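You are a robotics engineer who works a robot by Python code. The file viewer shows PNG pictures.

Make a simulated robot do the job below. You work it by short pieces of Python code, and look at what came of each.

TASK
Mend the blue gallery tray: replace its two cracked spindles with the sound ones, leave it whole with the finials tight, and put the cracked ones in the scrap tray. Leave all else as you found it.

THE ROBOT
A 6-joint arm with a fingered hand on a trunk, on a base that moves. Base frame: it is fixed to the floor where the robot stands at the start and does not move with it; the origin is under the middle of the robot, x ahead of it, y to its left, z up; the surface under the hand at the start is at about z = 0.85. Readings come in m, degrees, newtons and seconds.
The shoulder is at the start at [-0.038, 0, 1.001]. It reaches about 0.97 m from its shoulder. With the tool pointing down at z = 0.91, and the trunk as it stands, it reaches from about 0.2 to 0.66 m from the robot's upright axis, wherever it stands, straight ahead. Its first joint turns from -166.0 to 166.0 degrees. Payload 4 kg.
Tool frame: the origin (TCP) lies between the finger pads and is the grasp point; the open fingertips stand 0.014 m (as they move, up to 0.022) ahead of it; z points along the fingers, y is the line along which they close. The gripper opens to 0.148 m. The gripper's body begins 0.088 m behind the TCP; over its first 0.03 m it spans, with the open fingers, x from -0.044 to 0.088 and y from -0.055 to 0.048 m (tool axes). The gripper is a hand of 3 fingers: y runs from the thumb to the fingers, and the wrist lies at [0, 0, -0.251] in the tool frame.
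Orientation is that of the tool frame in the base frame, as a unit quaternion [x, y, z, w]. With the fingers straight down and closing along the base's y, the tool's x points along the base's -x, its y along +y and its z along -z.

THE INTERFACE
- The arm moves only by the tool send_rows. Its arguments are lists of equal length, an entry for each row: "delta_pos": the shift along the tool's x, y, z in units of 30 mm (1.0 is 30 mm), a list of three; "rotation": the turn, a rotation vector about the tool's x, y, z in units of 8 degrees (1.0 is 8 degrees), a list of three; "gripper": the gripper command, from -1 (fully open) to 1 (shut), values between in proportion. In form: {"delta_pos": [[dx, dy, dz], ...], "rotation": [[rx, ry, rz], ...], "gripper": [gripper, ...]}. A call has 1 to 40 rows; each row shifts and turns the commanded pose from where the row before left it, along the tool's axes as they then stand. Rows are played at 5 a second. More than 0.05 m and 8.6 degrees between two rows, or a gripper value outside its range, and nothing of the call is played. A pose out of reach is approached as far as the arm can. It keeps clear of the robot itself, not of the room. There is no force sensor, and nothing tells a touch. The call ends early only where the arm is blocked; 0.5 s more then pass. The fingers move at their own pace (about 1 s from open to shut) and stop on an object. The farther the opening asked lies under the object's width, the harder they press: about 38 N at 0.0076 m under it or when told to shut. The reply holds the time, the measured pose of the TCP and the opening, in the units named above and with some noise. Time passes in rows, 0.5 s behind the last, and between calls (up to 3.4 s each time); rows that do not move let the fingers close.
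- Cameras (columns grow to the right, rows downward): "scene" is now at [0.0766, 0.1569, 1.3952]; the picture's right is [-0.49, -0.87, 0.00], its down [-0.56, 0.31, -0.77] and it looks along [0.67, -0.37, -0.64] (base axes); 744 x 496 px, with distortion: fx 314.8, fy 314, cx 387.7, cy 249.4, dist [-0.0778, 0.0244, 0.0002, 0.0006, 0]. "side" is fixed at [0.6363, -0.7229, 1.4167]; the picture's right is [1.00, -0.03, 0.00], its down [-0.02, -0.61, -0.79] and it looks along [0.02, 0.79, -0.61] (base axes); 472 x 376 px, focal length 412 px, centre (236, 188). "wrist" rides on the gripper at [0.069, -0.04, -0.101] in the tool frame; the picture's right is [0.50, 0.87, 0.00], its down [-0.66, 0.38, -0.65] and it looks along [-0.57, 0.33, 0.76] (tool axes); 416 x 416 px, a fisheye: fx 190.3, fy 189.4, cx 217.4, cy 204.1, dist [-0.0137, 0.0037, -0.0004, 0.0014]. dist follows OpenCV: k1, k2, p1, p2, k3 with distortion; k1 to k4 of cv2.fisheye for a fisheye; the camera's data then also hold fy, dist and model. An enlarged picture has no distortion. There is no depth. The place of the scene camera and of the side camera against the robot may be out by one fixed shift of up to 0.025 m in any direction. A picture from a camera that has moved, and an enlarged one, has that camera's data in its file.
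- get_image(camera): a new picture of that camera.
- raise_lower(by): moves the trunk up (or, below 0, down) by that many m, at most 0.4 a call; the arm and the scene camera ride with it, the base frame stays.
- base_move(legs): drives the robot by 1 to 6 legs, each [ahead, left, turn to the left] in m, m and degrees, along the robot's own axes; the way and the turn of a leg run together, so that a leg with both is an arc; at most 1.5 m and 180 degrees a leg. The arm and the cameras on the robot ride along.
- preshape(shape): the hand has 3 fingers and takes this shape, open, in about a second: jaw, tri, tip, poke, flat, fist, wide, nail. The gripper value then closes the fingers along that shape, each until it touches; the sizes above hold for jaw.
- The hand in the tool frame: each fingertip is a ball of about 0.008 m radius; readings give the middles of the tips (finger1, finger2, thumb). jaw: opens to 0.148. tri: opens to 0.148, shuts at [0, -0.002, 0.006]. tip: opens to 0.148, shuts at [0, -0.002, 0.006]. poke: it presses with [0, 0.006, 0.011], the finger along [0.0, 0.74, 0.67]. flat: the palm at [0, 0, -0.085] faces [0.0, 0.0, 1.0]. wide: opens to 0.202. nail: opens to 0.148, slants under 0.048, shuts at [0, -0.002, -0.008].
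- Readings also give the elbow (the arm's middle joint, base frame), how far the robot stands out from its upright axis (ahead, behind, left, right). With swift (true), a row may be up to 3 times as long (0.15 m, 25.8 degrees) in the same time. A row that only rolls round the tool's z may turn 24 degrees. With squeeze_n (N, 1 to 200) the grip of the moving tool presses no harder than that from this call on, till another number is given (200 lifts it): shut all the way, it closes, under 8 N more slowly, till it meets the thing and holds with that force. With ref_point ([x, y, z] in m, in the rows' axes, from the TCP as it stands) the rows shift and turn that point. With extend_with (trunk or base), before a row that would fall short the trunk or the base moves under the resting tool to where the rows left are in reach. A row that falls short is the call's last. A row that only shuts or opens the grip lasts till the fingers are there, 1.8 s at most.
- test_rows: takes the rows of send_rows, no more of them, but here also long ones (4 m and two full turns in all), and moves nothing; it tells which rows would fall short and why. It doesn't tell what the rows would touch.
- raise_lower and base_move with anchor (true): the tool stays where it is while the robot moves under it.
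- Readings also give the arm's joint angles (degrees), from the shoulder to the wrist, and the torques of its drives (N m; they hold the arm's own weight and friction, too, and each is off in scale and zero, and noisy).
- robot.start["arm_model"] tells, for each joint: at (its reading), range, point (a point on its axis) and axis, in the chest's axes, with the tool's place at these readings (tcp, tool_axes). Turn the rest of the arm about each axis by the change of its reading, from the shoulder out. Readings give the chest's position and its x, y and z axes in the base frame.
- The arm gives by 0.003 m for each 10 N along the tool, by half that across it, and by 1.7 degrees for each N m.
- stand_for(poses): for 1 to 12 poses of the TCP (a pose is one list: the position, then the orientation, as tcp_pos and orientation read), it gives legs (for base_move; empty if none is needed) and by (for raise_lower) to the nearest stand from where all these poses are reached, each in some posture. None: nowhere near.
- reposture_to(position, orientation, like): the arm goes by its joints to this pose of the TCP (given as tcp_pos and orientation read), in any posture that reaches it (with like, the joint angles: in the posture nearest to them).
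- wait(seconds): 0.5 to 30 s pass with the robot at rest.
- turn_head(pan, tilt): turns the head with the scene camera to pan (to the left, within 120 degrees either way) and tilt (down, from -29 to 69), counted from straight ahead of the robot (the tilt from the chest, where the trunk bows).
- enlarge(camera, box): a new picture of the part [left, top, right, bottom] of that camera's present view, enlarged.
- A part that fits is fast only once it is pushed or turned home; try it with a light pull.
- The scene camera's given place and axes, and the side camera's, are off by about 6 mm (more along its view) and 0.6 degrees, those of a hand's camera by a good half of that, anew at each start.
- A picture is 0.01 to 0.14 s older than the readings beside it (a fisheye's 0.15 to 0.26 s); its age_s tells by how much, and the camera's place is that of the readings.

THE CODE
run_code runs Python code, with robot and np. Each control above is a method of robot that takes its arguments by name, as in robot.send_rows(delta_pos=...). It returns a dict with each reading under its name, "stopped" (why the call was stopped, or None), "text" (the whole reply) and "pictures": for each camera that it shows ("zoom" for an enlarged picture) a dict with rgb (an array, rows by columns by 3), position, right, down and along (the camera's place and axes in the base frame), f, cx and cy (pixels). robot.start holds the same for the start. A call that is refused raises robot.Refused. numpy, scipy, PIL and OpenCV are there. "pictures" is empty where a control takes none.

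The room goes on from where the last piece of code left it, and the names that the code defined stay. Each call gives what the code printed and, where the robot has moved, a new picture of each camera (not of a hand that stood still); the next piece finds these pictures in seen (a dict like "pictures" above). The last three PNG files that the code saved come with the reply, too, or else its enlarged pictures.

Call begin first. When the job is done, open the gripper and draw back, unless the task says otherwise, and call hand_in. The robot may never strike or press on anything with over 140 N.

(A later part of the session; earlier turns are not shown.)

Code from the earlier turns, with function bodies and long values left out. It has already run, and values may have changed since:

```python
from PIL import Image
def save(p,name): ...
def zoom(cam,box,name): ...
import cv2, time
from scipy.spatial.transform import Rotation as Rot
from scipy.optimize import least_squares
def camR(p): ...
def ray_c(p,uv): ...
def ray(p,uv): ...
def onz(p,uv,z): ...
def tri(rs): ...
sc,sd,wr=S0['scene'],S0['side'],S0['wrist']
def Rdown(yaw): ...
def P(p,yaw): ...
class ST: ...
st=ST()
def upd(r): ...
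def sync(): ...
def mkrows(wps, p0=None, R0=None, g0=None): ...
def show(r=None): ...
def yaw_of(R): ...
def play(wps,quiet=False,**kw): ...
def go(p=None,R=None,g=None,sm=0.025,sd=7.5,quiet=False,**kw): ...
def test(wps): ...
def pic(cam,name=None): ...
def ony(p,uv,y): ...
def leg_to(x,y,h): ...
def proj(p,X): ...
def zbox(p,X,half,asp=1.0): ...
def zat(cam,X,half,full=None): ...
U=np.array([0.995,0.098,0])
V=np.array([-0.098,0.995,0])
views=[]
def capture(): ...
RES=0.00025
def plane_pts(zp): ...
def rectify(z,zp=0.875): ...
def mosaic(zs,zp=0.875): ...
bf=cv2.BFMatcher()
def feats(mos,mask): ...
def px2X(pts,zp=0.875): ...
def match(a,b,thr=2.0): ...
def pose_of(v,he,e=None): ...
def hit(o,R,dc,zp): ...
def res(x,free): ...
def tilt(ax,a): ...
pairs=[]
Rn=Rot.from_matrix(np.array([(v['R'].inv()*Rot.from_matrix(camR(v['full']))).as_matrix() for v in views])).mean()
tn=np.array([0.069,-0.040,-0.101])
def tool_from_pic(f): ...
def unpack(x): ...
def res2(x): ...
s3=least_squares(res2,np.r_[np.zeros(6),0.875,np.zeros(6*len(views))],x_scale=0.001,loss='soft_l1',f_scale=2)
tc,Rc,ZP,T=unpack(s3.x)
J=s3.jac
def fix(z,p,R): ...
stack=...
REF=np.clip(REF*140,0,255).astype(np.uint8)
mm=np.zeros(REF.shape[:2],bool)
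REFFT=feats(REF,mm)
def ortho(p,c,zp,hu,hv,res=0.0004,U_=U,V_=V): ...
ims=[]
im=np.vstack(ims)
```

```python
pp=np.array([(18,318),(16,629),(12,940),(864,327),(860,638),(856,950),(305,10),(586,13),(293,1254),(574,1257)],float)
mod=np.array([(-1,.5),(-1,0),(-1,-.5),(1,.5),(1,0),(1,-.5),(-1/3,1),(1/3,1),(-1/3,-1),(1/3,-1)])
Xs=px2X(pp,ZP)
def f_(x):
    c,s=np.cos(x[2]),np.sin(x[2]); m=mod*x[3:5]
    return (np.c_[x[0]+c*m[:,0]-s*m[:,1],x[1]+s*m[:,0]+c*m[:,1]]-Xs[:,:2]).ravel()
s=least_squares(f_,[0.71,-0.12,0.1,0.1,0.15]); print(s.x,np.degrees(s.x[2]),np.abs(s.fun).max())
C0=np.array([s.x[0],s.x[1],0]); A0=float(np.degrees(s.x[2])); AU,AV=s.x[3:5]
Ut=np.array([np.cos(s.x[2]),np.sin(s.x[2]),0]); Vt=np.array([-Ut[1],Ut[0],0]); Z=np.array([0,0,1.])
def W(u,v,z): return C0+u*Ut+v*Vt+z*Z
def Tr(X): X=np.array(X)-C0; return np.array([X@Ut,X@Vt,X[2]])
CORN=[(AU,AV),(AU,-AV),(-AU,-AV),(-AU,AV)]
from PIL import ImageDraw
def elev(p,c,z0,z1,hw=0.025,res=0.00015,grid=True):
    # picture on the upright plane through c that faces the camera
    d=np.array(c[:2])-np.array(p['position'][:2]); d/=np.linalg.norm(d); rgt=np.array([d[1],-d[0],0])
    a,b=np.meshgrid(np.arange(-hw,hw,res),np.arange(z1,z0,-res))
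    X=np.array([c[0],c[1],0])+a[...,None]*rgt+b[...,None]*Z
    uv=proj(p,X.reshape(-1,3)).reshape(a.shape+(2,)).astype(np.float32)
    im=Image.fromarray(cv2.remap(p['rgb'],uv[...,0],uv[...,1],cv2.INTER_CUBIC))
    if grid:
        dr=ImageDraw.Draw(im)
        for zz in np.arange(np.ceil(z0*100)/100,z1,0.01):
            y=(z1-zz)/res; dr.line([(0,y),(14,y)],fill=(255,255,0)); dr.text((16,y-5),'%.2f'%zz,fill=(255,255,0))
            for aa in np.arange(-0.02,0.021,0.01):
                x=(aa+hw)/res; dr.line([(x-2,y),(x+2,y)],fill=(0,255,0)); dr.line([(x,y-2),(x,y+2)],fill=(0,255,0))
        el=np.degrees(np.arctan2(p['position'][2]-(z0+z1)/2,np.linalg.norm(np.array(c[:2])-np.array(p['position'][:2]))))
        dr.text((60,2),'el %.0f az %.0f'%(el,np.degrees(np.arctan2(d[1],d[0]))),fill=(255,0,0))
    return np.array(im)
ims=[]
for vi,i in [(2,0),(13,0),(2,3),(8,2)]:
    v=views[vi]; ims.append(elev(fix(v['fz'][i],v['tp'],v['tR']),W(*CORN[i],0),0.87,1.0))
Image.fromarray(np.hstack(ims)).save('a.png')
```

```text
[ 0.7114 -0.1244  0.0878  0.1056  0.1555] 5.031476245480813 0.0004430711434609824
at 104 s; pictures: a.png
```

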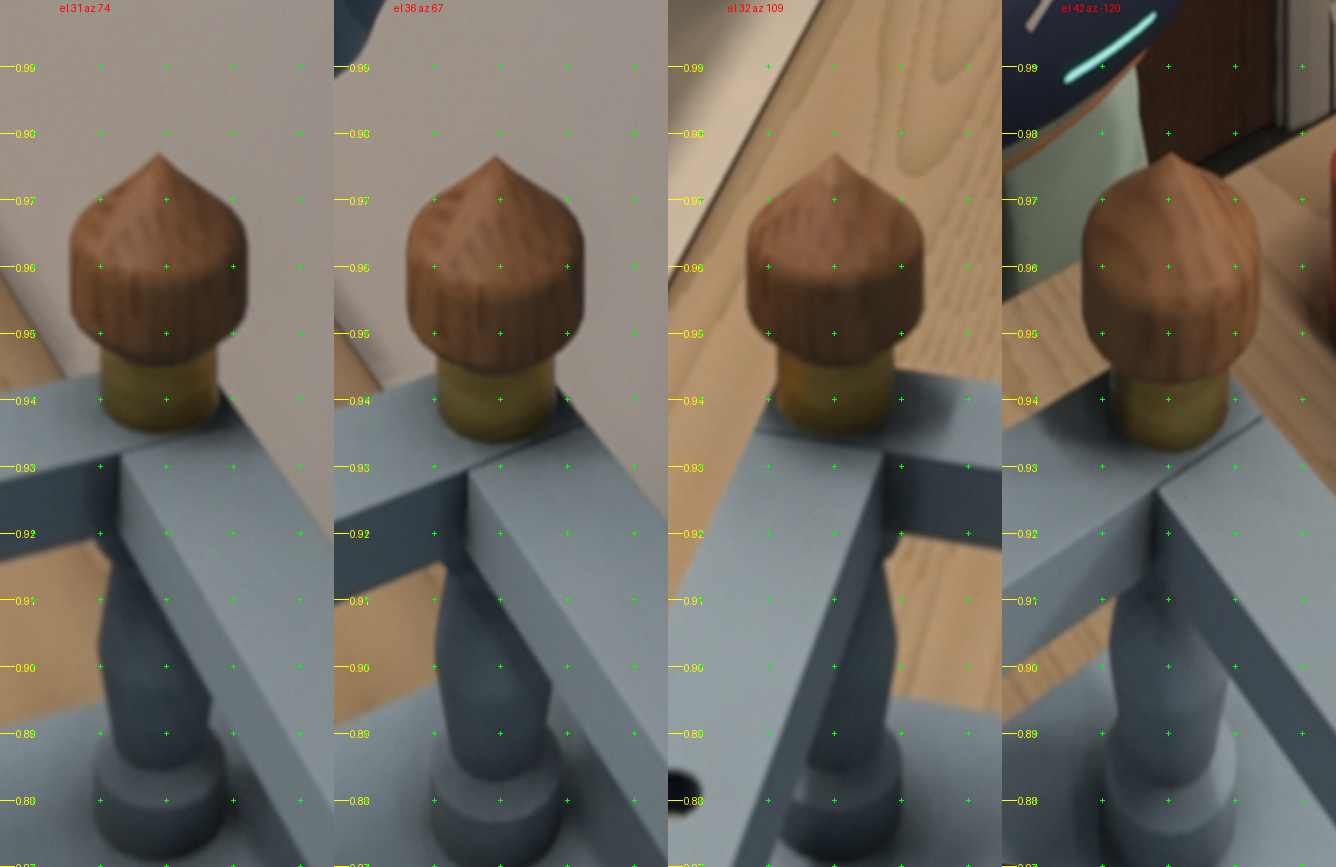

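```python
def grid_ortho(p,u0,u1,v0,v1,zp,res=0.001,step=0.05):
    c=W((u0+u1)/2,(v0+v1)/2,zp)
    im=Image.fromarray(ortho(p,c,zp,(u1-u0)/2,(v1-v0)/2,res,Ut,Vt)); dr=ImageDraw.Draw(im)
    for u in np.arange(np.ceil(u0/step-1e-9)*step,u1,step):
        dr.text(((u-u0)/res+2,2),'%.3g'%round(u,4),fill=(255,255,0))
        for v in np.arange(np.ceil(v0/step-1e-9)*step,v1,step):
            x,y=(u-u0)/res,(v1-v)/res; dr.line([(x-2,y),(x+2,y)],fill=(0,255,0)); dr.line([(x,y-2),(x,y+2)],fill=(0,255,0))
    for v in np.arange(np.ceil(v0/step-1e-9)*step,v1,step): dr.text((2,(v1-v)/res-10),'%.3g'%round(v,4),fill=(255,255,0))
    return np.array(im)
a=grid_ortho(views[3]['tf'],-0.5,0.25,-0.35,0.4,0.85); b=grid_ortho(views[7]['tf'],-0.5,0.25,-0.35,0.4,0.85)
Image.fromarray(np.hstack([a,b])).save('a.png')
a=grid_ortho(views[0]['tf'],-0.5,0.25,-0.35,0.4,0.85); b=grid_ortho(seen['scene'],-0.5,0.25,-0.35,0.4,0.85)
Image.fromarray(np.hstack([a,b])).save('b.png')
```

```text
at 104 s; pictures: a.png, b.png
```

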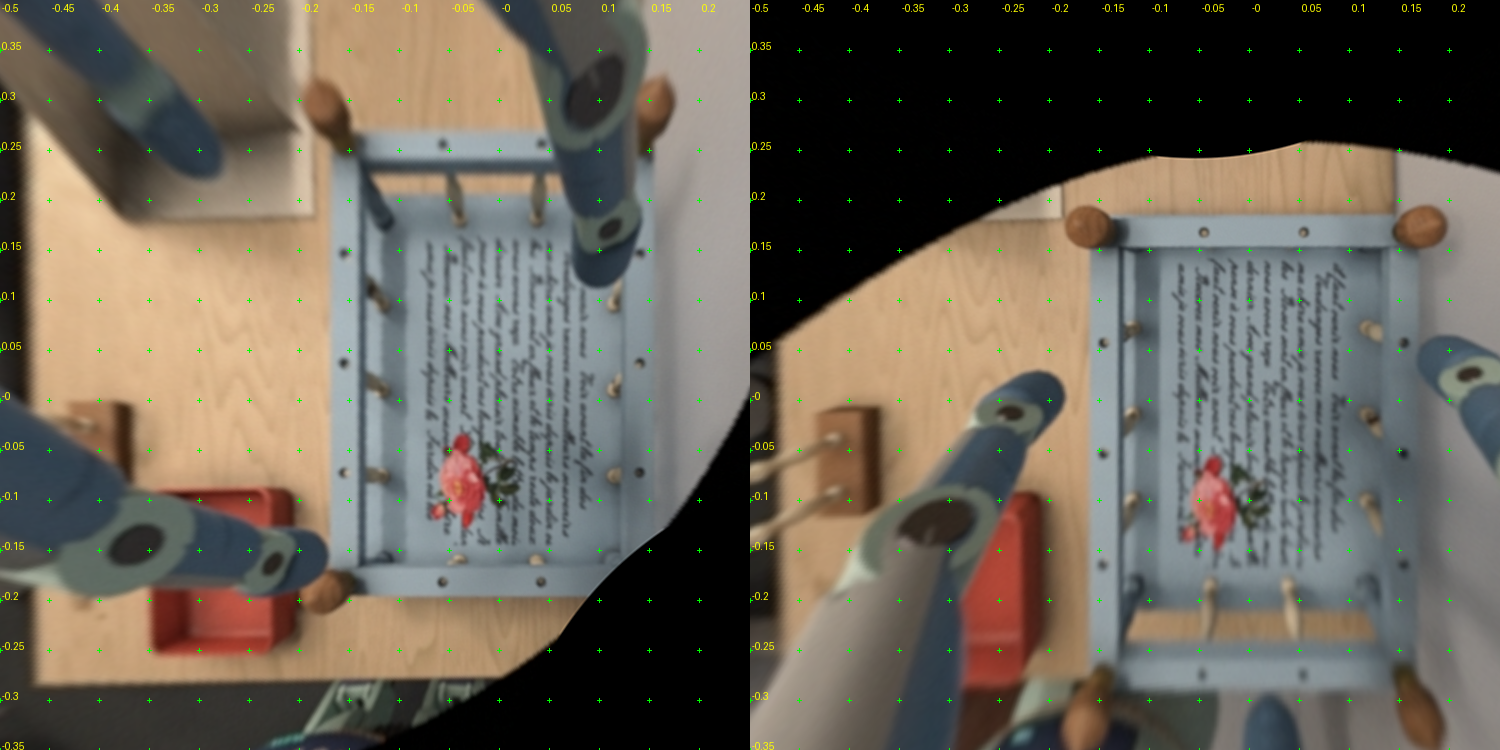

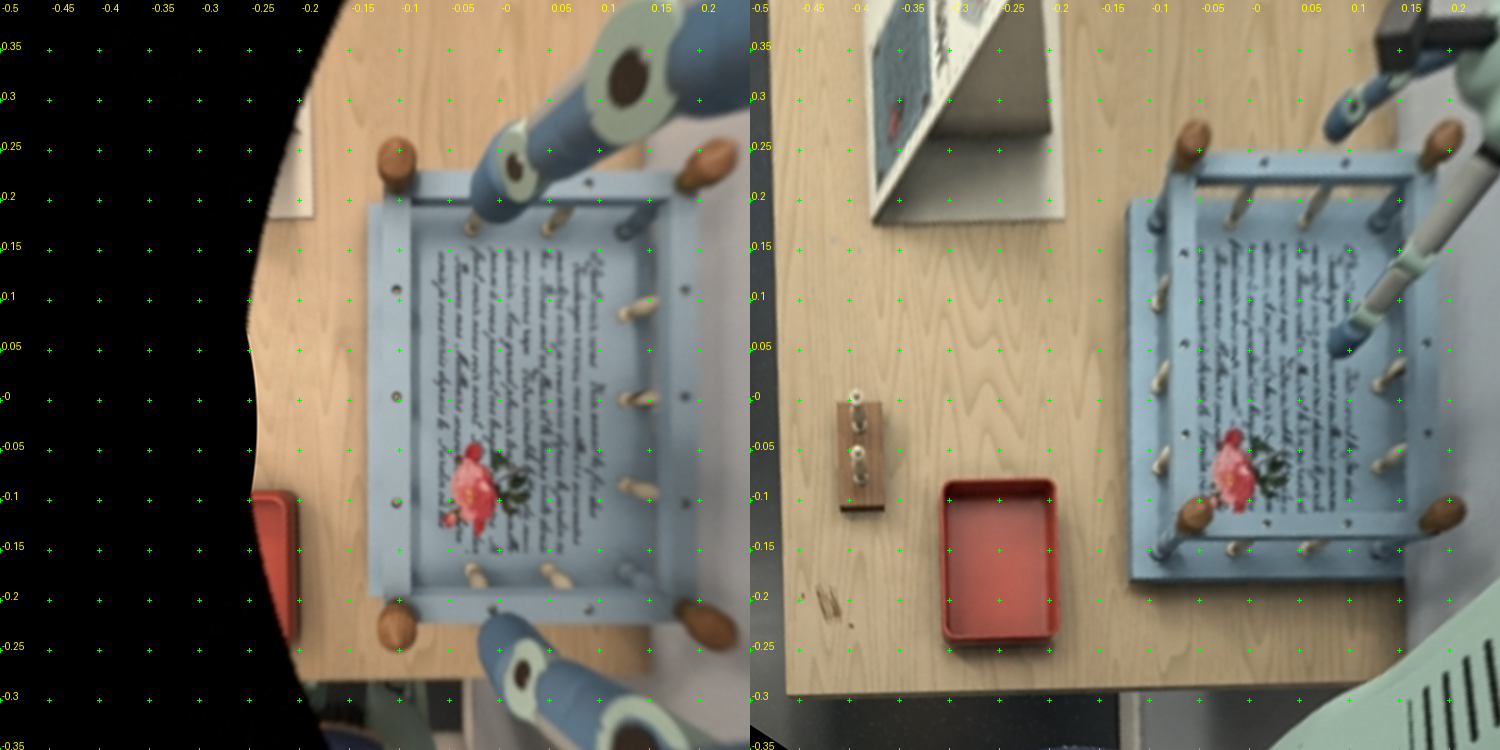

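```python
def grip(g,n=1,**kw):
    r=upd(robot.send_rows(delta_pos=[[0,0,0]]*n,rotation=[[0,0,0]]*n,gripper=[float(g)]*n,**kw)); st.g=float(g); return r
tab={}
for sh in ['jaw','tri','tip','nail']:
    upd(robot.preshape(shape=sh)); st.g=-1
    print(sh)
    ims=[]
    for g in [-0.3,0.2,0.4,0.55,0.7,0.85,1.0]:
        r=grip(g,2); print(g,r['opening'],r['fingertips']); tab[sh,g]=(r['opening'],r['fingertips'])
        if g in (0.4,0.7):
            f=pic('side'); ims.append(zat('side',st.p+[0,0,0.06],65,f)['rgb'][:,60:-60]); ims.append(cv2.resize(pic('wrist')['rgb'],(376,376)))
    tab[sh]=np.hstack(ims)
Image.fromarray(np.vstack([tab[s] for s in ['jaw','tri','tip','nail']])).save('a.png')
upd(robot.preshape(shape='jaw')); st.g=-1
```

```text
jaw
-0.3 0.095 [[0.0488, 0.0283, 0.006], [-0.0476, 0.0277, 0.0057], [-0.0001, -0.0556, 0.0061]]
0.2 0.0583 [[0.0309, 0.0191, 0.006], [-0.0329, 0.0189, 0.0061], [0.0, -0.0375, 0.0059]]
0.4 0.0431 [[0.0244, 0.0151, 0.006], [-0.0246, 0.0148, 0.0061], [0.0, -0.0302, 0.0069]]
0.55 0.0325 [[0.0211, 0.0125, 0.0065], [-0.0206, 0.0124, 0.0055], [0.0001, -0.0252, 0.0062]]
0.7 0.0218 [[0.014, 0.008, 0.0044], [-0.0135, 0.0076, 0.0049], [-0.0004, -0.0172, 0.005]]
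0.85 0.0114 [[0.0105, 0.0071, 0.0056], [-0.0105, 0.0074, 0.0063], [0.0, -0.013, 0.0068]]
1.0 0.0001 [[0.0051, 0.003, 0.0052], [-0.0056, 0.0028, 0.0043], [-0.0006, -0.005, 0.005]]
tri
-0.3 0.0955 [[0.0488, 0.0277, 0.0052], [-0.0482, 0.0284, 0.0057], [-0.0001, -0.0555, 0.006]]
0.2 0.059 [[0.032, 0.0174, 0.0059], [-0.0319, 0.018, 0.0066], [-0.0002, -0.0367, 0.0061]]
0.4 0.0443 [[0.024, 0.0154, 0.0059], [-0.0257, 0.0152, 0.0053], [-0.0001, -0.0295, 0.0061]]
0.55 0.03 [[0.0128, 0.0082, 0.0038], [-0.014, 0.0078, 0.003], [-0.0005, -0.018, 0.003]]
0.7 0.0216 [[0.0157, 0.0093, 0.0062], [-0.0164, 0.0093, 0.0055], [-0.0004, -0.0187, 0.0065]]
0.85 0.009 [[0.0098, 0.0048, 0.0048], [-0.0099, 0.0044, 0.005], [0.0005, -0.0119, 0.0052]]
1.0 0.0 [[0.0053, 0.003, 0.0063], [-0.0045, 0.0029, 0.0052], [0.0001, -0.0052, 0.0044]]
tip
-0.3 0.0962 [[0.0479, 0.0282, 0.0063], [-0.0481, 0.0282, 0.0059], [0.0006, -0.0553, 0.0066]]
0.2 0.0592 [[0.0317, 0.018, 0.0061], [-0.032, 0.0181, 0.0061], [0.0003, -0.0372, 0.0063]]
0.4 0.0427 [[0.0247, 0.0151, 0.0059], [-0.0249, 0.0138, 0.0063], [0.0005, -0.0299, 0.0057]]
0.55 0.0336 [[0.0205, 0.0121, 0.0056], [-0.0191, 0.012, 0.0057], [0.0005, -0.0257, 0.0064]]
0.7 0.0214 [[0.0154, 0.0091, 0.005], [-0.0144, 0.0089, 0.0055], [-0.0005, -0.018, 0.0063]]
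0.85 0.0112 [[0.0068, 0.0037, 0.004], [-0.0067, 0.0039, 0.0036], [0.0, -0.0102, 0.0044]]
1.0 0.0 [[0.005, 0.0027, 0.005], [-0.0051, 0.0036, 0.0059], [-0.0004, -0.0056, 0.0055]]
nail
-0.3 0.0957 [[0.0481, 0.0276, 0.006], [-0.048, 0.0284, 0.0058], [0.0005, -0.0561, 0.0068]]
0.2 0.0549 [[0.0307, 0.0174, -0.0019], [-0.0312, 0.0184, -0.002], [0.0002, -0.0368, -0.0009]]
0.4 0.0426 [[0.0252, 0.0145, -0.008], [-0.0259, 0.0153, -0.0086], [0.0004, -0.0304, -0.0082]]
0.55 0.0314 [[0.0192, 0.0121, -0.0077], [-0.0212, 0.012, -0.0075], [0.0001, -0.0238, -0.0073]]
0.7 0.0214 [[0.0155, 0.0087, -0.0079], [-0.016, 0.0105, -0.0084], [-0.0002, -0.0187, -0.0089]]
0.85 0.0106 [[0.011, 0.0057, -0.0093], [-0.0107, 0.0054, -0.0092], [0.0004, -0.0123, -0.0075]]
1.0 0.0001 [[0.0044, 0.0029, -0.0082], [-0.0054, 0.003, -0.0076], [-0.0002, -0.0054, -0.0088]]
at 145 s; pictures: scene, wrist, side, a.png
```

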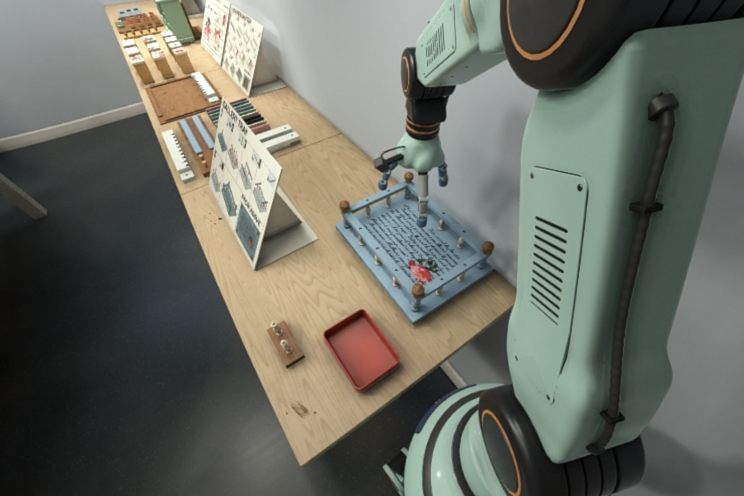

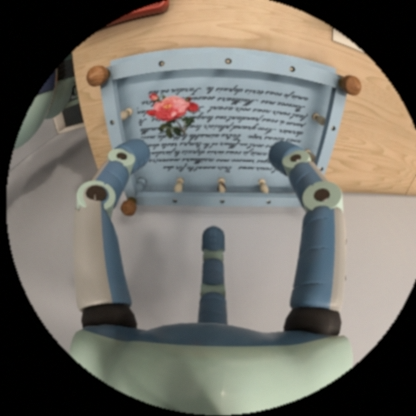

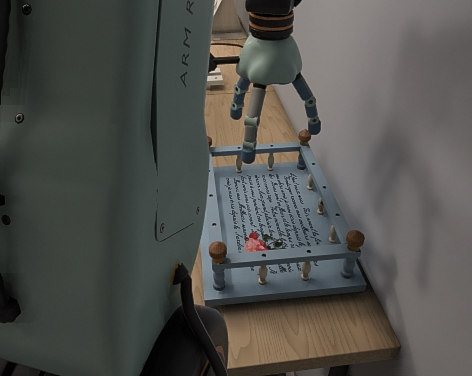

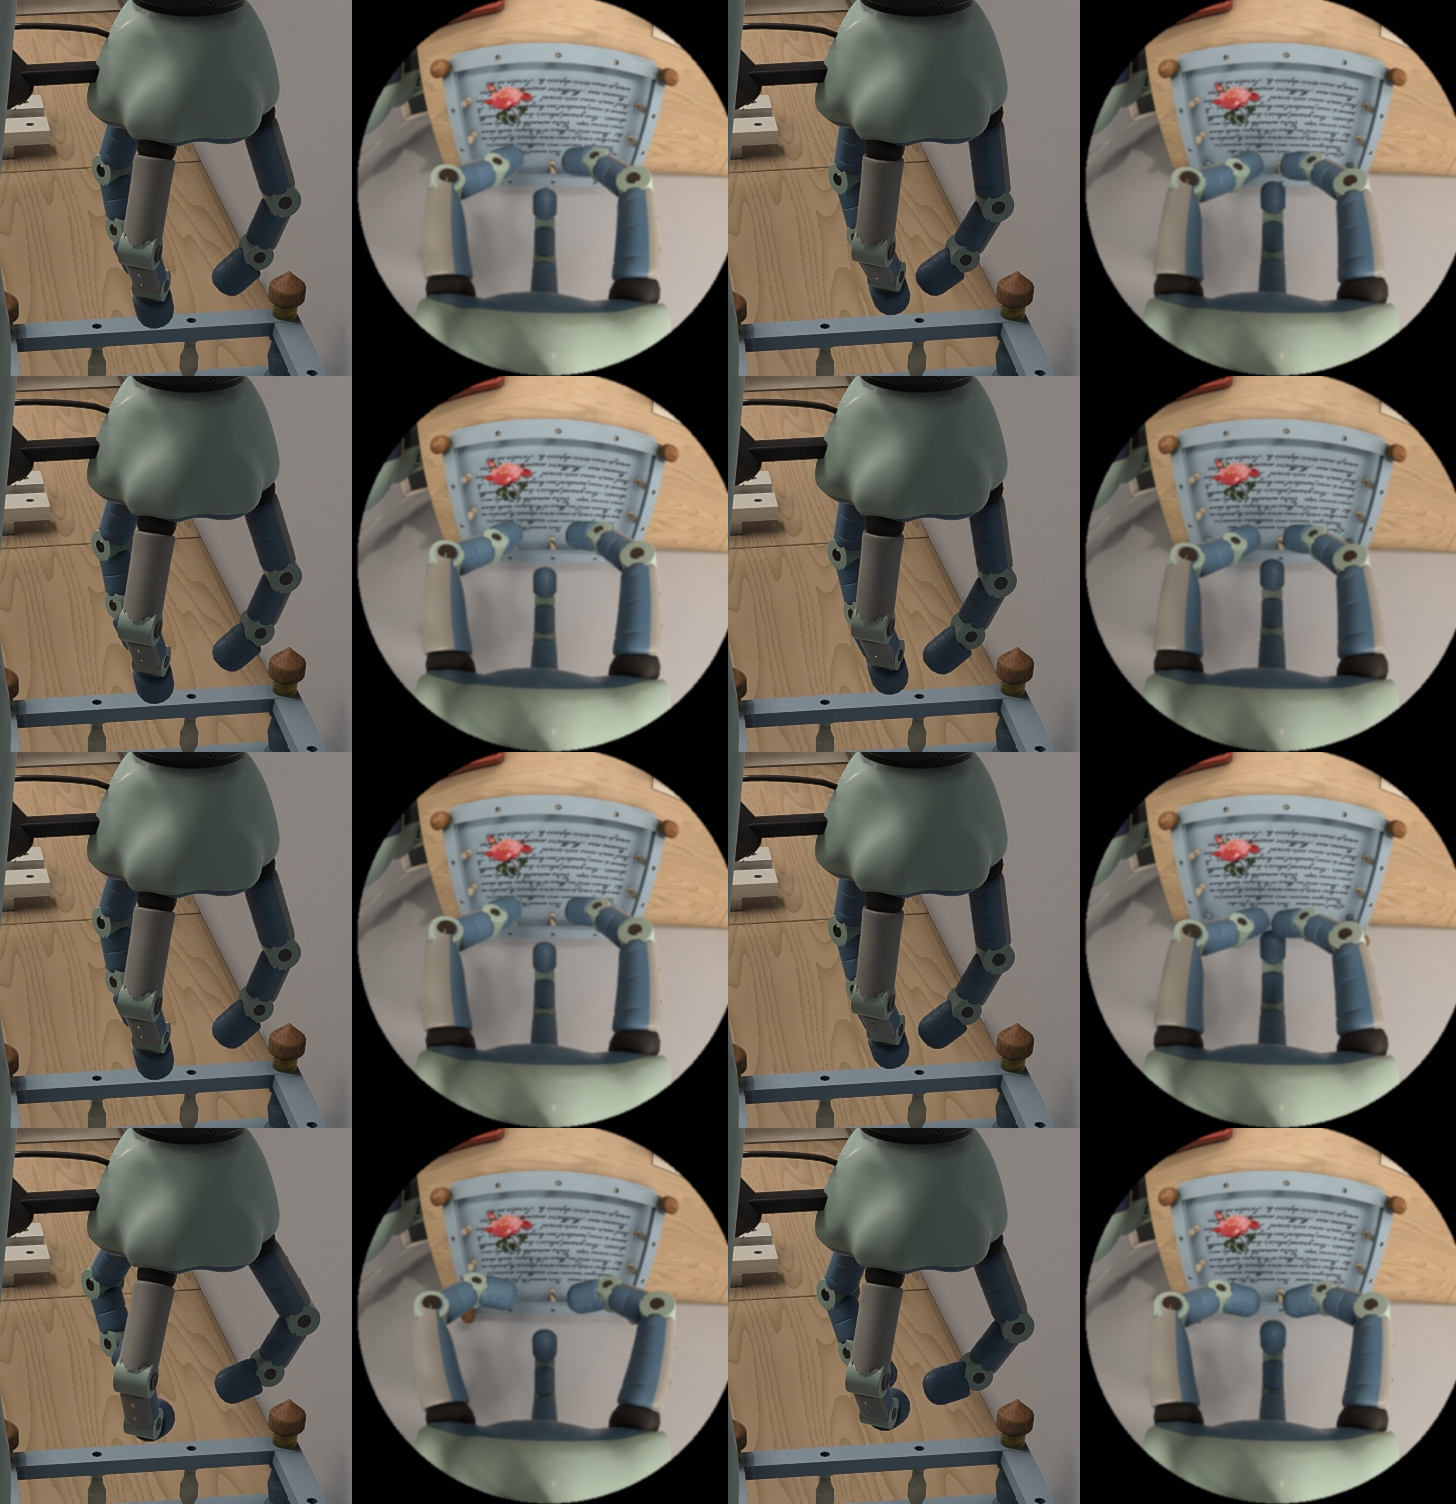

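```python
MAPT=np.array([Tr(x) for x in px2X(REFFT[0],ZP)]); MAPD=REFFT[1]
C00,A00=C0.copy(),A0
def set_tray(c,a):
    global C0,A0,Ut,Vt
    C0=np.array([c[0],c[1],0.]); A0=float(a); Ut=np.array([np.cos(np.radians(a)),np.sin(np.radians(a)),0]); Vt=np.array([-Ut[1],Ut[0],0])
def reading_pose(f):
    p2,R2=tool_from_pic(f)
    return (p2+st.p)/2, Rot.from_matrix(np.array([R2.as_matrix(),st.R.as_matrix()])).mean()
LU,LV=np.meshgrid(np.arange(-0.1,0.1,RES),np.arange(0.15,-0.15,-RES))
def localize(wait=0.5,verbose=True,tol=0.006):
    if wait: upd(robot.wait(seconds=wait))
    f=pic('wrist'); p0,R0=reading_pose(f); ff=fix(f,p0,R0)
    Xp=(C0+ZP*Z+LU[...,None]*Ut+LV[...,None]*Vt)
    out=np.zeros(LU.shape+(3,),np.uint8); Wt=np.zeros(LU.shape); used=[]
    for du in (-0.05,0,0.05):
        for dv in (-0.1,-0.033,0.033,0.1):
            uv=proj(ff,W(du,dv,ZP))
            if np.hypot(uv[0]-217,uv[1]-204)>190 or uv[1]>310 or any(np.hypot(*(uv-q))<45 for q in used): continue
            used.append(uv)
            z=fix(zat('wrist',W(du,dv,ZP),55,f),p0,R0)
            c=(Xp.reshape(-1,3)-z['position'])@camR(z)
            q=(c[:,:2]/np.maximum(c[:,2:],1e-6)*z['f']+[z['cx'],z['cy']]).reshape(LU.shape+(2,)).astype(np.float32)
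            im=cv2.remap(z['rgb'],q[...,0],q[...,1],cv2.INTER_CUBIC); H,Wd=z['rgb'].shape[:2]
            w=np.where((q[...,0]>3)&(q[...,0]<Wd-4)&(q[...,1]>3)&(q[...,1]<H-4),1/(1+np.hypot(q[...,0]-Wd/2,q[...,1]-H/2)),0)
            k=w>Wt; out[k]=im[k]; Wt[k]=w[k]
    if not used: print('no floor in view'); return None
    pts,de=feats(out,Wt>0)
    if de is None or len(pts)<20: print('few features'); return None
    ms=[m for m,n in bf.knnMatch(de,MAPD,k=2) if m.distance<0.75*n.distance]
    ia=np.array([m.queryIdx for m in ms]); ib=np.array([m.trainIdx for m in ms])
    if len(ia)<15: print('few matches'); return None
    uvs=np.c_[-0.1+pts[ia,0]*RES,0.15-pts[ia,1]*RES]
    H,inl=cv2.findHomography(uvs*1000,MAPT[ib,:2]*1000,cv2.RANSAC,0.5); k=inl.ravel()>0
    X=C0+ZP*Z+uvs[k,0:1]*Ut+uvs[k,1:2]*Vt; dc=(X-ff['position'])@camR(ff); dc/=np.linalg.norm(dc,axis=1)[:,None]
    Y=C0+ZP*Z+MAPT[ib[k],0:1]*Ut+MAPT[ib[k],1:2]*Vt
    def rs(x):
        p=p0+x[:3]; R=Rot.from_rotvec(x[3:])*R0
        return np.r_[((hit(p+R.apply(tc),(R*Rc).as_matrix(),dc,ZP)-Y)[:,:2]/0.0003).ravel(),x[2]/0.001,x[3:5]/0.0015]
    s=least_squares(rs,np.zeros(6),x_scale=0.001,loss='soft_l1')
    p=p0+s.x[:3]; R=Rot.from_rotvec(s.x[3:])*R0
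    L=dict(p=p,R=R,f=f,ff=fix(f,p,R),p0=p0,R0=R0,n=int(k.sum()),d=s.x,t=Tr(p),cp=st.cp.copy(),cR=st.cR)
    # tray pose that the readings would imply
    da=-s.x[5]; L['tray']=(p0+Rot.from_rotvec([0,0,da]).apply(C0-p*[1,1,0]))[:2],A0+np.degrees(da)
    if verbose: print('loc n',L['n'],'tool in tray',np.round(L['t'],4),'yaw-A0 %.2f'%(yaw_of(R)-A0),'tilt',np.round(np.degrees([R.apply(Z)@Ut,R.apply(Z)@Vt]),2),'| vs reading mm',np.round(s.x[:3]*1000,1),'deg',np.round(np.degrees(s.x[3:]),2),'| vs cmd',np.round((p-st.cp)*1000,1))
    st.L=L
    return L
def zl(X,half,L=None):
    L=L or st.L
    z=robot.enlarge(camera='wrist',box=zbox(L['ff'],X,half))['pictures']['zoom']; z['full']=L['f']
    return fix(z,L['p'],L['R'])
t0=time.time(); L=localize(); print(time.time()-t0,L['tray'])
for u,v in CORN:
    for dv in (0,-0.03):
        print(u,v+dv,test([(W(u-0.05,v+dv,1.04),Rdown(-24),None,0.1,20),(W(u-0.05,v+dv,0.95),None,None,0.1,20)]).split('\n')[0])
for u,v in [(-0.39,-0.03),(-0.39,-0.08),(-0.255,-0.165),(-0.05,0),(-0.05,-0.22),(-0.38,-0.2)]:
    print(u,v,test([(W(u,v,1.04),Rdown(-24),None,0.1,20),(W(u,v,0.87),None,None,0.1,20)]).split('\n')[0])
save(dict(rgb=np.zeros((8,8,3),np.uint8)),'a.png')
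```

```text
loc n 1373 tool in tray [-0.0138 -0.0143  1.0783] yaw-A0 -29.13 tilt [0.3  0.22] | vs reading mm [-0.5  0.5 -0. ] deg [ 0.08 -0.03  0.03] | vs cmd [-1.1  0.1 -1.7]
6.904232740402222 (array([ 0.712, -0.125]), np.float64(5.003045958387756))
0.10555577086218103 0.15550385757821533 every row is in reach
0.10555577086218103 0.12550385757821533 every row is in reach
0.10555577086218103 -0.15550385757821533 every row is in reach
0.10555577086218103 -0.18550385757821533 every row is in reach
-0.10555577086218103 -0.15550385757821533 every row is in reach
-0.10555577086218103 -0.18550385757821533 every row is in reach
-0.10555577086218103 0.15550385757821533 every row is in reach
-0.10555577086218103 0.12550385757821533 every row is in reach
-0.39 -0.03 every row is in reach
-0.39 -0.08 every row is in reach
-0.255 -0.165 every row is in reach
-0.05 0 every row is in reach
-0.05 -0.22 every row is in reach
-0.38 -0.2 every row is in reach
at 146 s; pictures: scene, wrist, side, a.png
```

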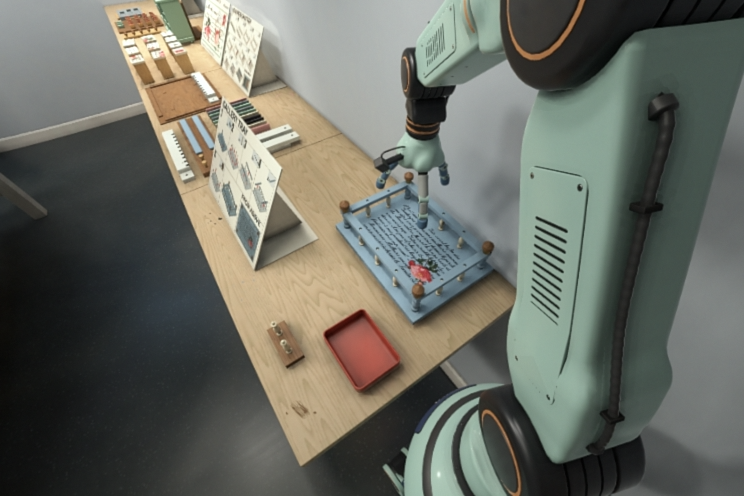

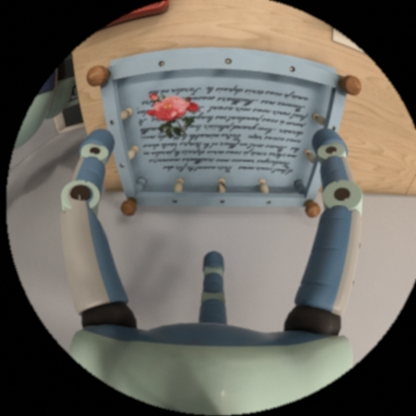

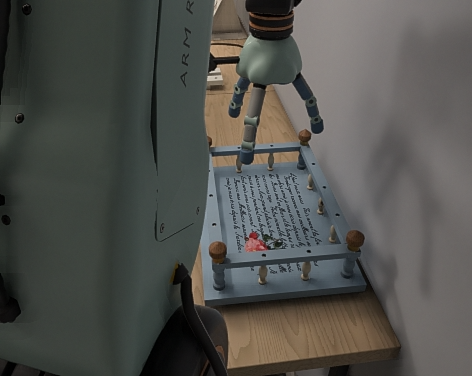

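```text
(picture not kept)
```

```python
z=zl(W(-0.105,0,0.94),45); a=grid_ortho(z,-0.14,-0.07,-0.04,0.04,0.94,res=0.0001,step=0.01)
z=zl(W(0.105,0,0.94),35); b=grid_ortho(z,0.07,0.14,-0.04,0.04,0.94,res=0.0001,step=0.01)
Image.fromarray(np.hstack([a,b])).save('a.png')
sn=seen['scene']
print('sheet top',Tr(tri([ray(sc,(335,219)),ray(sn,(281,166))])[0]),tri([ray(sc,(335,219)),ray(sn,(281,166))])[1])
print('sheet bottom',Tr(tri([ray(sc,(390,378)),ray(sn,(254,269))])[0]))
z=zat('side',W(0.13,-0.22,0.87),45); save(z,'b.png')
```

```text
sheet top [-0.2265  0.1772  1.1202] [0.0028, 0.0028]
sheet bottom [-0.3781  0.1753  0.8572]
at 146 s; pictures: a.png, b.png
```

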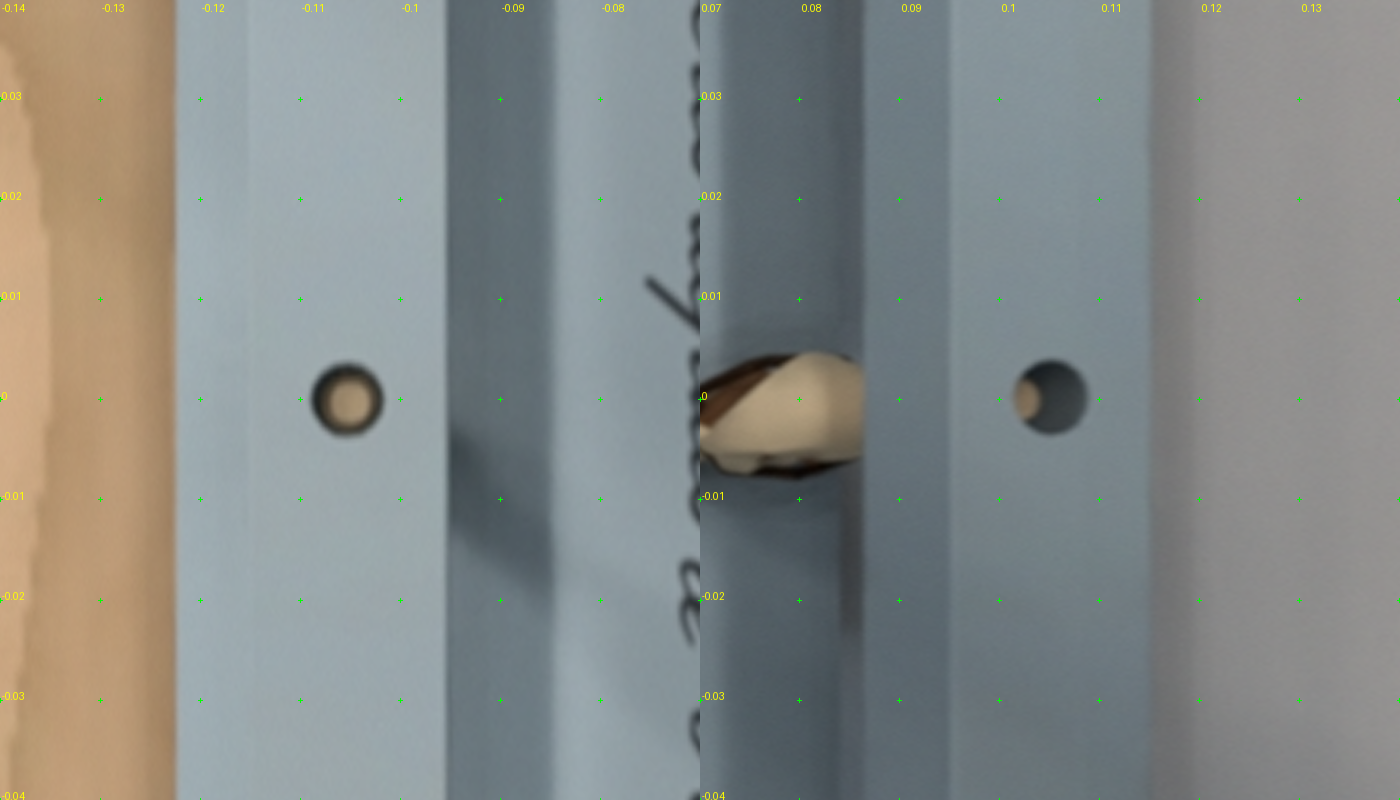

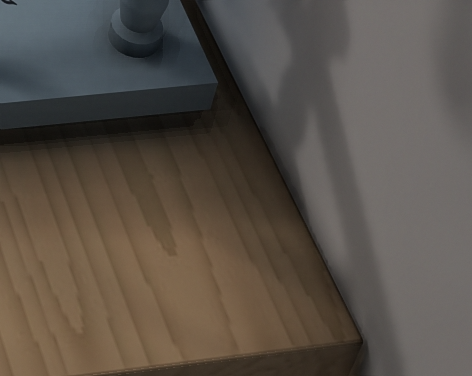

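```python
AU,AV=0.1052,0.1553
CORN=[(AU,AV),(AU,-AV),(-AU,-AV),(-AU,AV)]
YL=A0-90
go(W(-AU+0.006,0,1.03),Rdown(YL),g=0.2)
go(W(-AU+0.006,0,0.965),sm=0.015)
L=localize()
z=zl(W(-AU,0,0.94),60); save(z,'a.png')
```

```text
t 148.0 p [ 0.6137 -0.1328  1.0287] err mm [ 1.1  0.3 -1.3] rot err [ 0.09 -0.24 -0.25] yaw -85.2 op 0.0574 q [12.0, 20.5, 0.0, 108.7, 1.0, 46.4, 78.3] tau [2.67, -17.2, -1.01, -5.26, 0.08, -0.02, 0.03]  
t 149.5 p [ 0.6143 -0.1328  0.9645] err mm [ 1.7  0.3 -0.5] rot err [ 0.01 -0.32  0.24] yaw -84.7 op 0.0585 q [12.0, 27.1, 0.0, 110.9, 1.3, 37.6, 77.8] tau [2.16, -17.27, -1.17, -4.87, 0.07, -0.13, 0.04]  
loc n 688 tool in tray [-0.097   0.0014  0.9653] yaw-A0 -89.97 tilt [0.13 0.13] | vs reading mm [0.7 1.1 0.6] deg [ 0.07  0.05 -0.11] | vs cmd [2.  1.6 0.3]
at 150 s; pictures: scene, wrist, side, a.png
```

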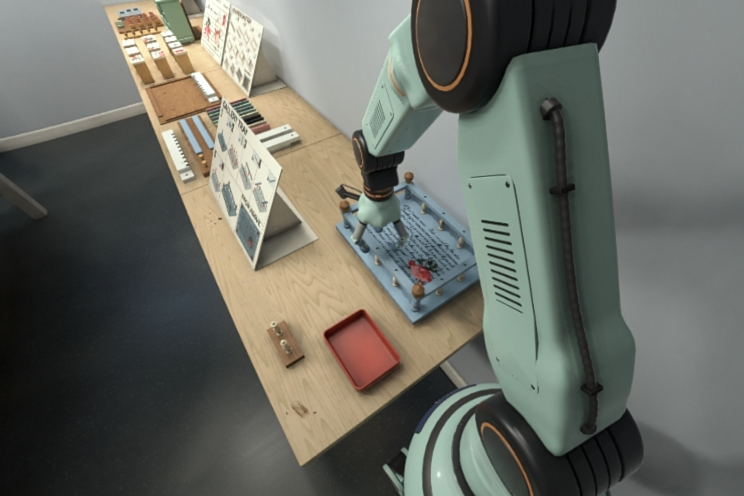

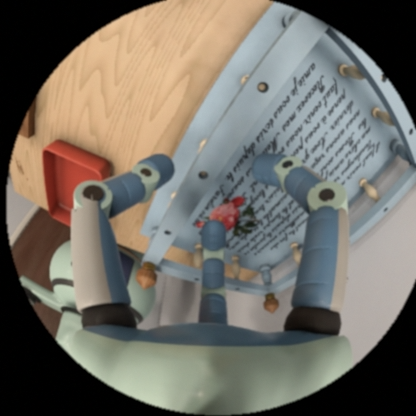

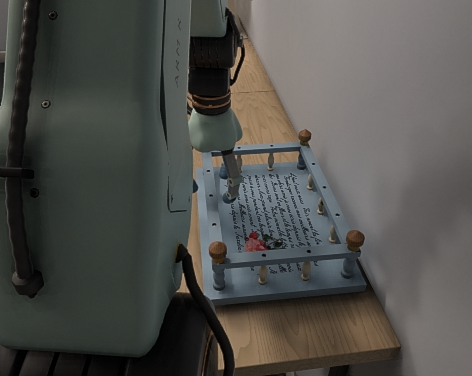

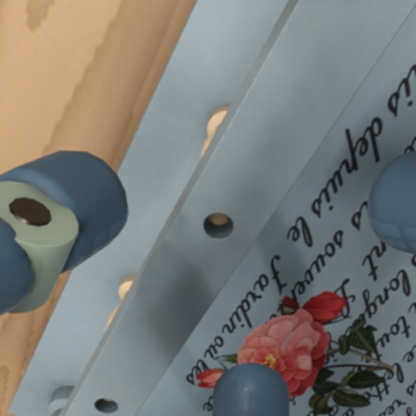

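```python
def goT(u,v,z,L=None,**kw):
    # go to a place in the tray's frame, less the last seen error of the arm
    L=L or st.L
    return go(W(u,v,z)-(L['p']-L['cp']),**kw)
goT(-AU+0.006,0,0.940,sm=0.008)
r=grip(1.0,1,squeeze_n=15); r=grip(1.0,3); show(); print(r['fingertips'])
L=localize()
z=zl(W(-AU,0,0.94),60); save(z,'a.png')
```

```text
t 151.2 p [ 0.6118 -0.1339  0.9371] err mm [ 1.2  0.8 -2.6] rot err [ 0.01 -0.32  0.24] yaw -84.7 op 0.0585 q [11.7, 30.1, 0.0, 111.6, 1.3, 33.9, 78.0] tau [2.38, -18.52, -0.71, -4.7, 0.07, -0.14, -0.01]  
t 154.0 p [ 0.6128 -0.1328  0.9375] err mm [ 2.2  1.9 -2.2] rot err [ 0.09 -0.24  0.24] yaw -84.7 op 0.0242 q [11.8, 30.1, 0.0, 111.6, 1.3, 33.9, 77.9] tau [1.33, -18.9, -1.21, -4.08, 0.45, 0.35, 0.02]  
[[0.0051, 0.009, 0.003], [-0.0093, 0.0086, 0.0023], [0.0002, -0.022, 0.0045]]
loc n 486 tool in tray [-0.0982 -0.0001  0.9381] yaw-A0 -89.95 tilt [0.13 0.15] | vs reading mm [1.1 0.4 0.9] deg [ 0.02  0.04 -0.1 ] | vs cmd [ 3.   1.5 -1.6]
at 154 s; pictures: scene, wrist, side, a.png
```

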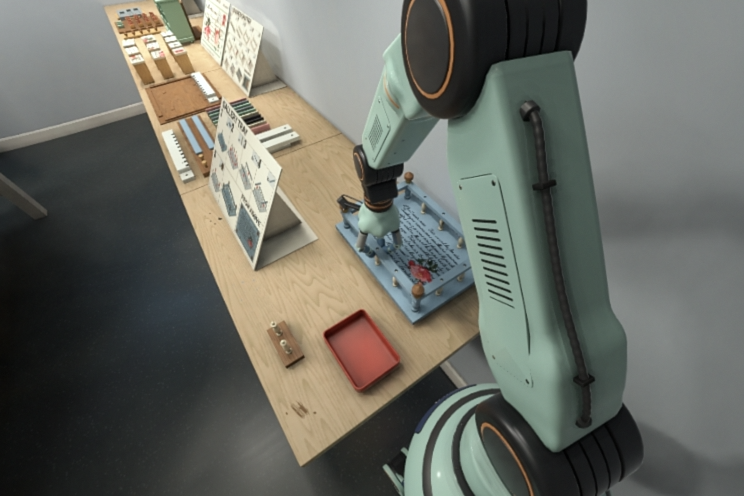

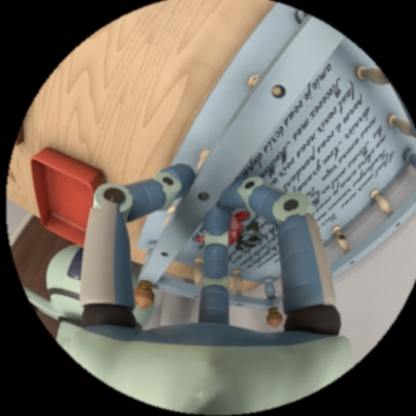

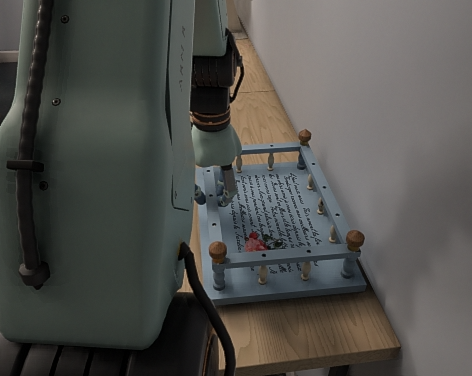

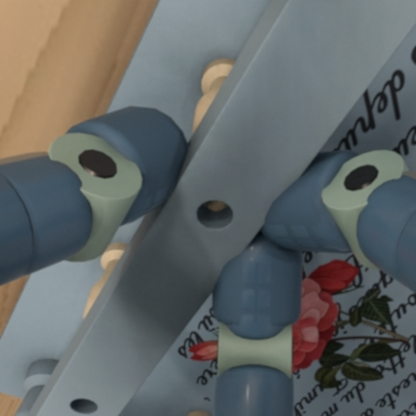

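```python
dS=-0.05*Ut-0.035*Vt; eS=dS/np.linalg.norm(dS); pS=st.cp.copy()
go(pS+eS*0.008,sm=0.002); print(st.r['fingertips'])
L=localize(); print(L['tray'],C00,A00)
```

```text
t 155.5 p [ 0.6075 -0.1374  0.9376] err mm [ 3.   2.5 -2.1] rot err [ 0.09 -0.24  0.24] yaw -84.7 op 0.0209 q [11.1, 29.6, 0.0, 112.7, 1.3, 33.2, 78.6] tau [2.02, -18.89, -0.97, -2.83, 0.33, 0.73, 0.0]  
[[0.0051, 0.007, 0.0024], [-0.0069, 0.008, 0.0023], [0.0, -0.0166, 0.0041]]
loc n 500 tool in tray [-0.0998 -0.001   0.9377] yaw-A0 -90.65 tilt [0.13 0.18] | vs reading mm [4.3 2.9 0.3] deg [ 0.04  0.03 -0.78] | vs cmd [ 7.6  5.6 -2. ]
(array([ 0.707, -0.126]), np.float64(5.814902272347052)) [ 0.7114 -0.1244  0.    ] 5.031476245480813
at 156 s; pictures: scene, wrist, side, 375_zoom.png, 376_zoom.png, 377_zoom.png
```

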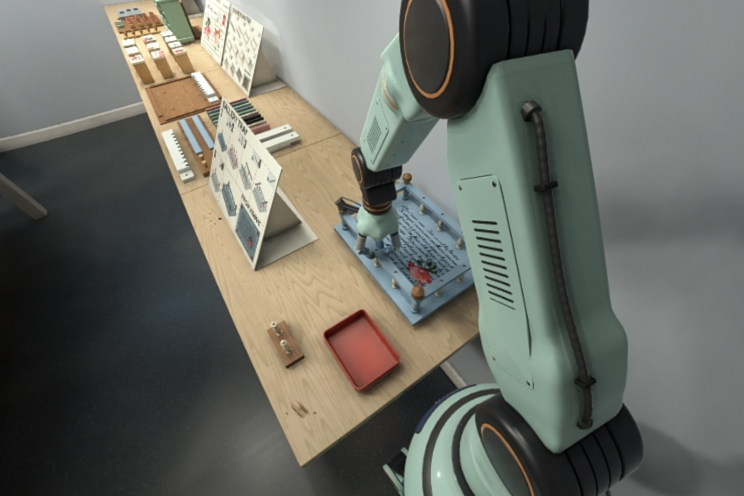

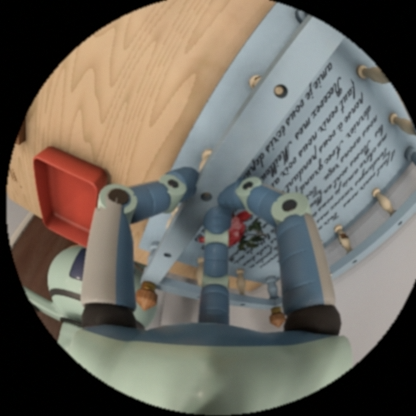

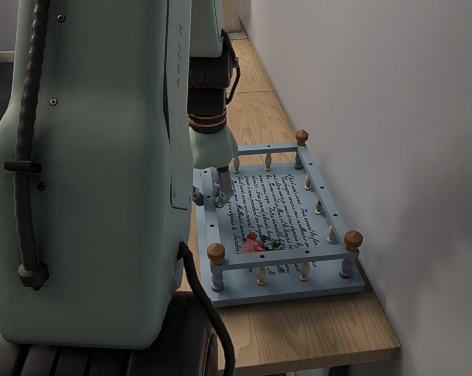

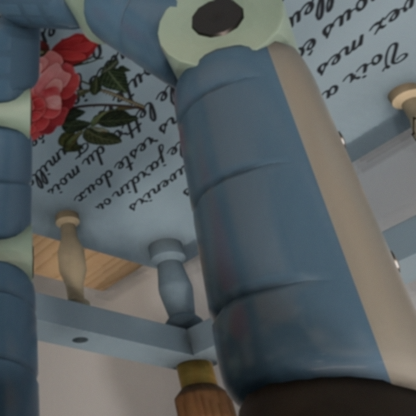

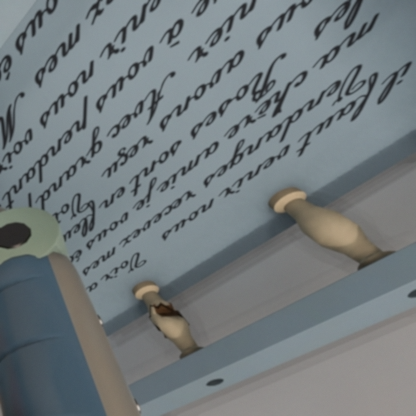

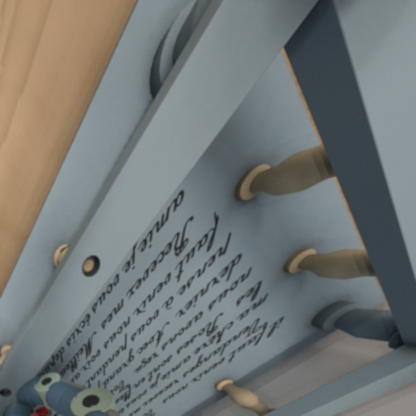

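```python
U0,V0=Ut.copy(),Vt.copy()
go(pS-0.049*U0-0.001*V0,sm=0.004); print(st.r['fingertips'])
set_tray(C00-0.045*U0,A00)
L=localize(); print(L['tray'],C00,A00); set_tray(*L['tray'])
L=localize(wait=0); print((C0-C00)@U0,(C0-C00)@V0)
z=zl(W(-AU,0,0.94),60); save(z,'a.png')
```

```text
t 158.6 p [ 0.5622 -0.1399  0.9373] err mm [ 0.3  0.1 -2.4] rot err [ 0.09 -0.24  0.24] yaw -84.7 op 0.0173 q [5.8, 29.2, 0.0, 113.4, 0.5, 32.9, 84.6] tau [0.37, -18.32, -1.18, -4.85, 0.51, 0.12, 0.03]  
[[0.0023, 0.0086, 0.0033], [-0.0063, 0.008, 0.0021], [-0.0001, -0.0158, 0.0054]]
loc n 457 tool in tray [-0.1007 -0.0006  0.9377] yaw-A0 -89.54 tilt [0.08 0.1 ] | vs reading mm [2.6 1.9 0.2] deg [0.04 0.09 0.28] | vs cmd [ 4.5  2.2 -2. ]
(array([ 0.6641, -0.1308]), np.float64(4.750926401862196)) [ 0.7114 -0.1244  0.    ] 5.031476245480813
loc n 459 tool in tray [-0.1008 -0.0006  0.9376] yaw-A0 -89.54 tilt [0.1  0.12] | vs reading mm [-0.1 -0.   0.2] deg [0.06 0.07 0.  ] | vs cmd [ 1.9  0.3 -2. ]
-0.04773441261602195 -0.0021533813621672994
at 159 s; pictures: scene, wrist, side, a.png
```

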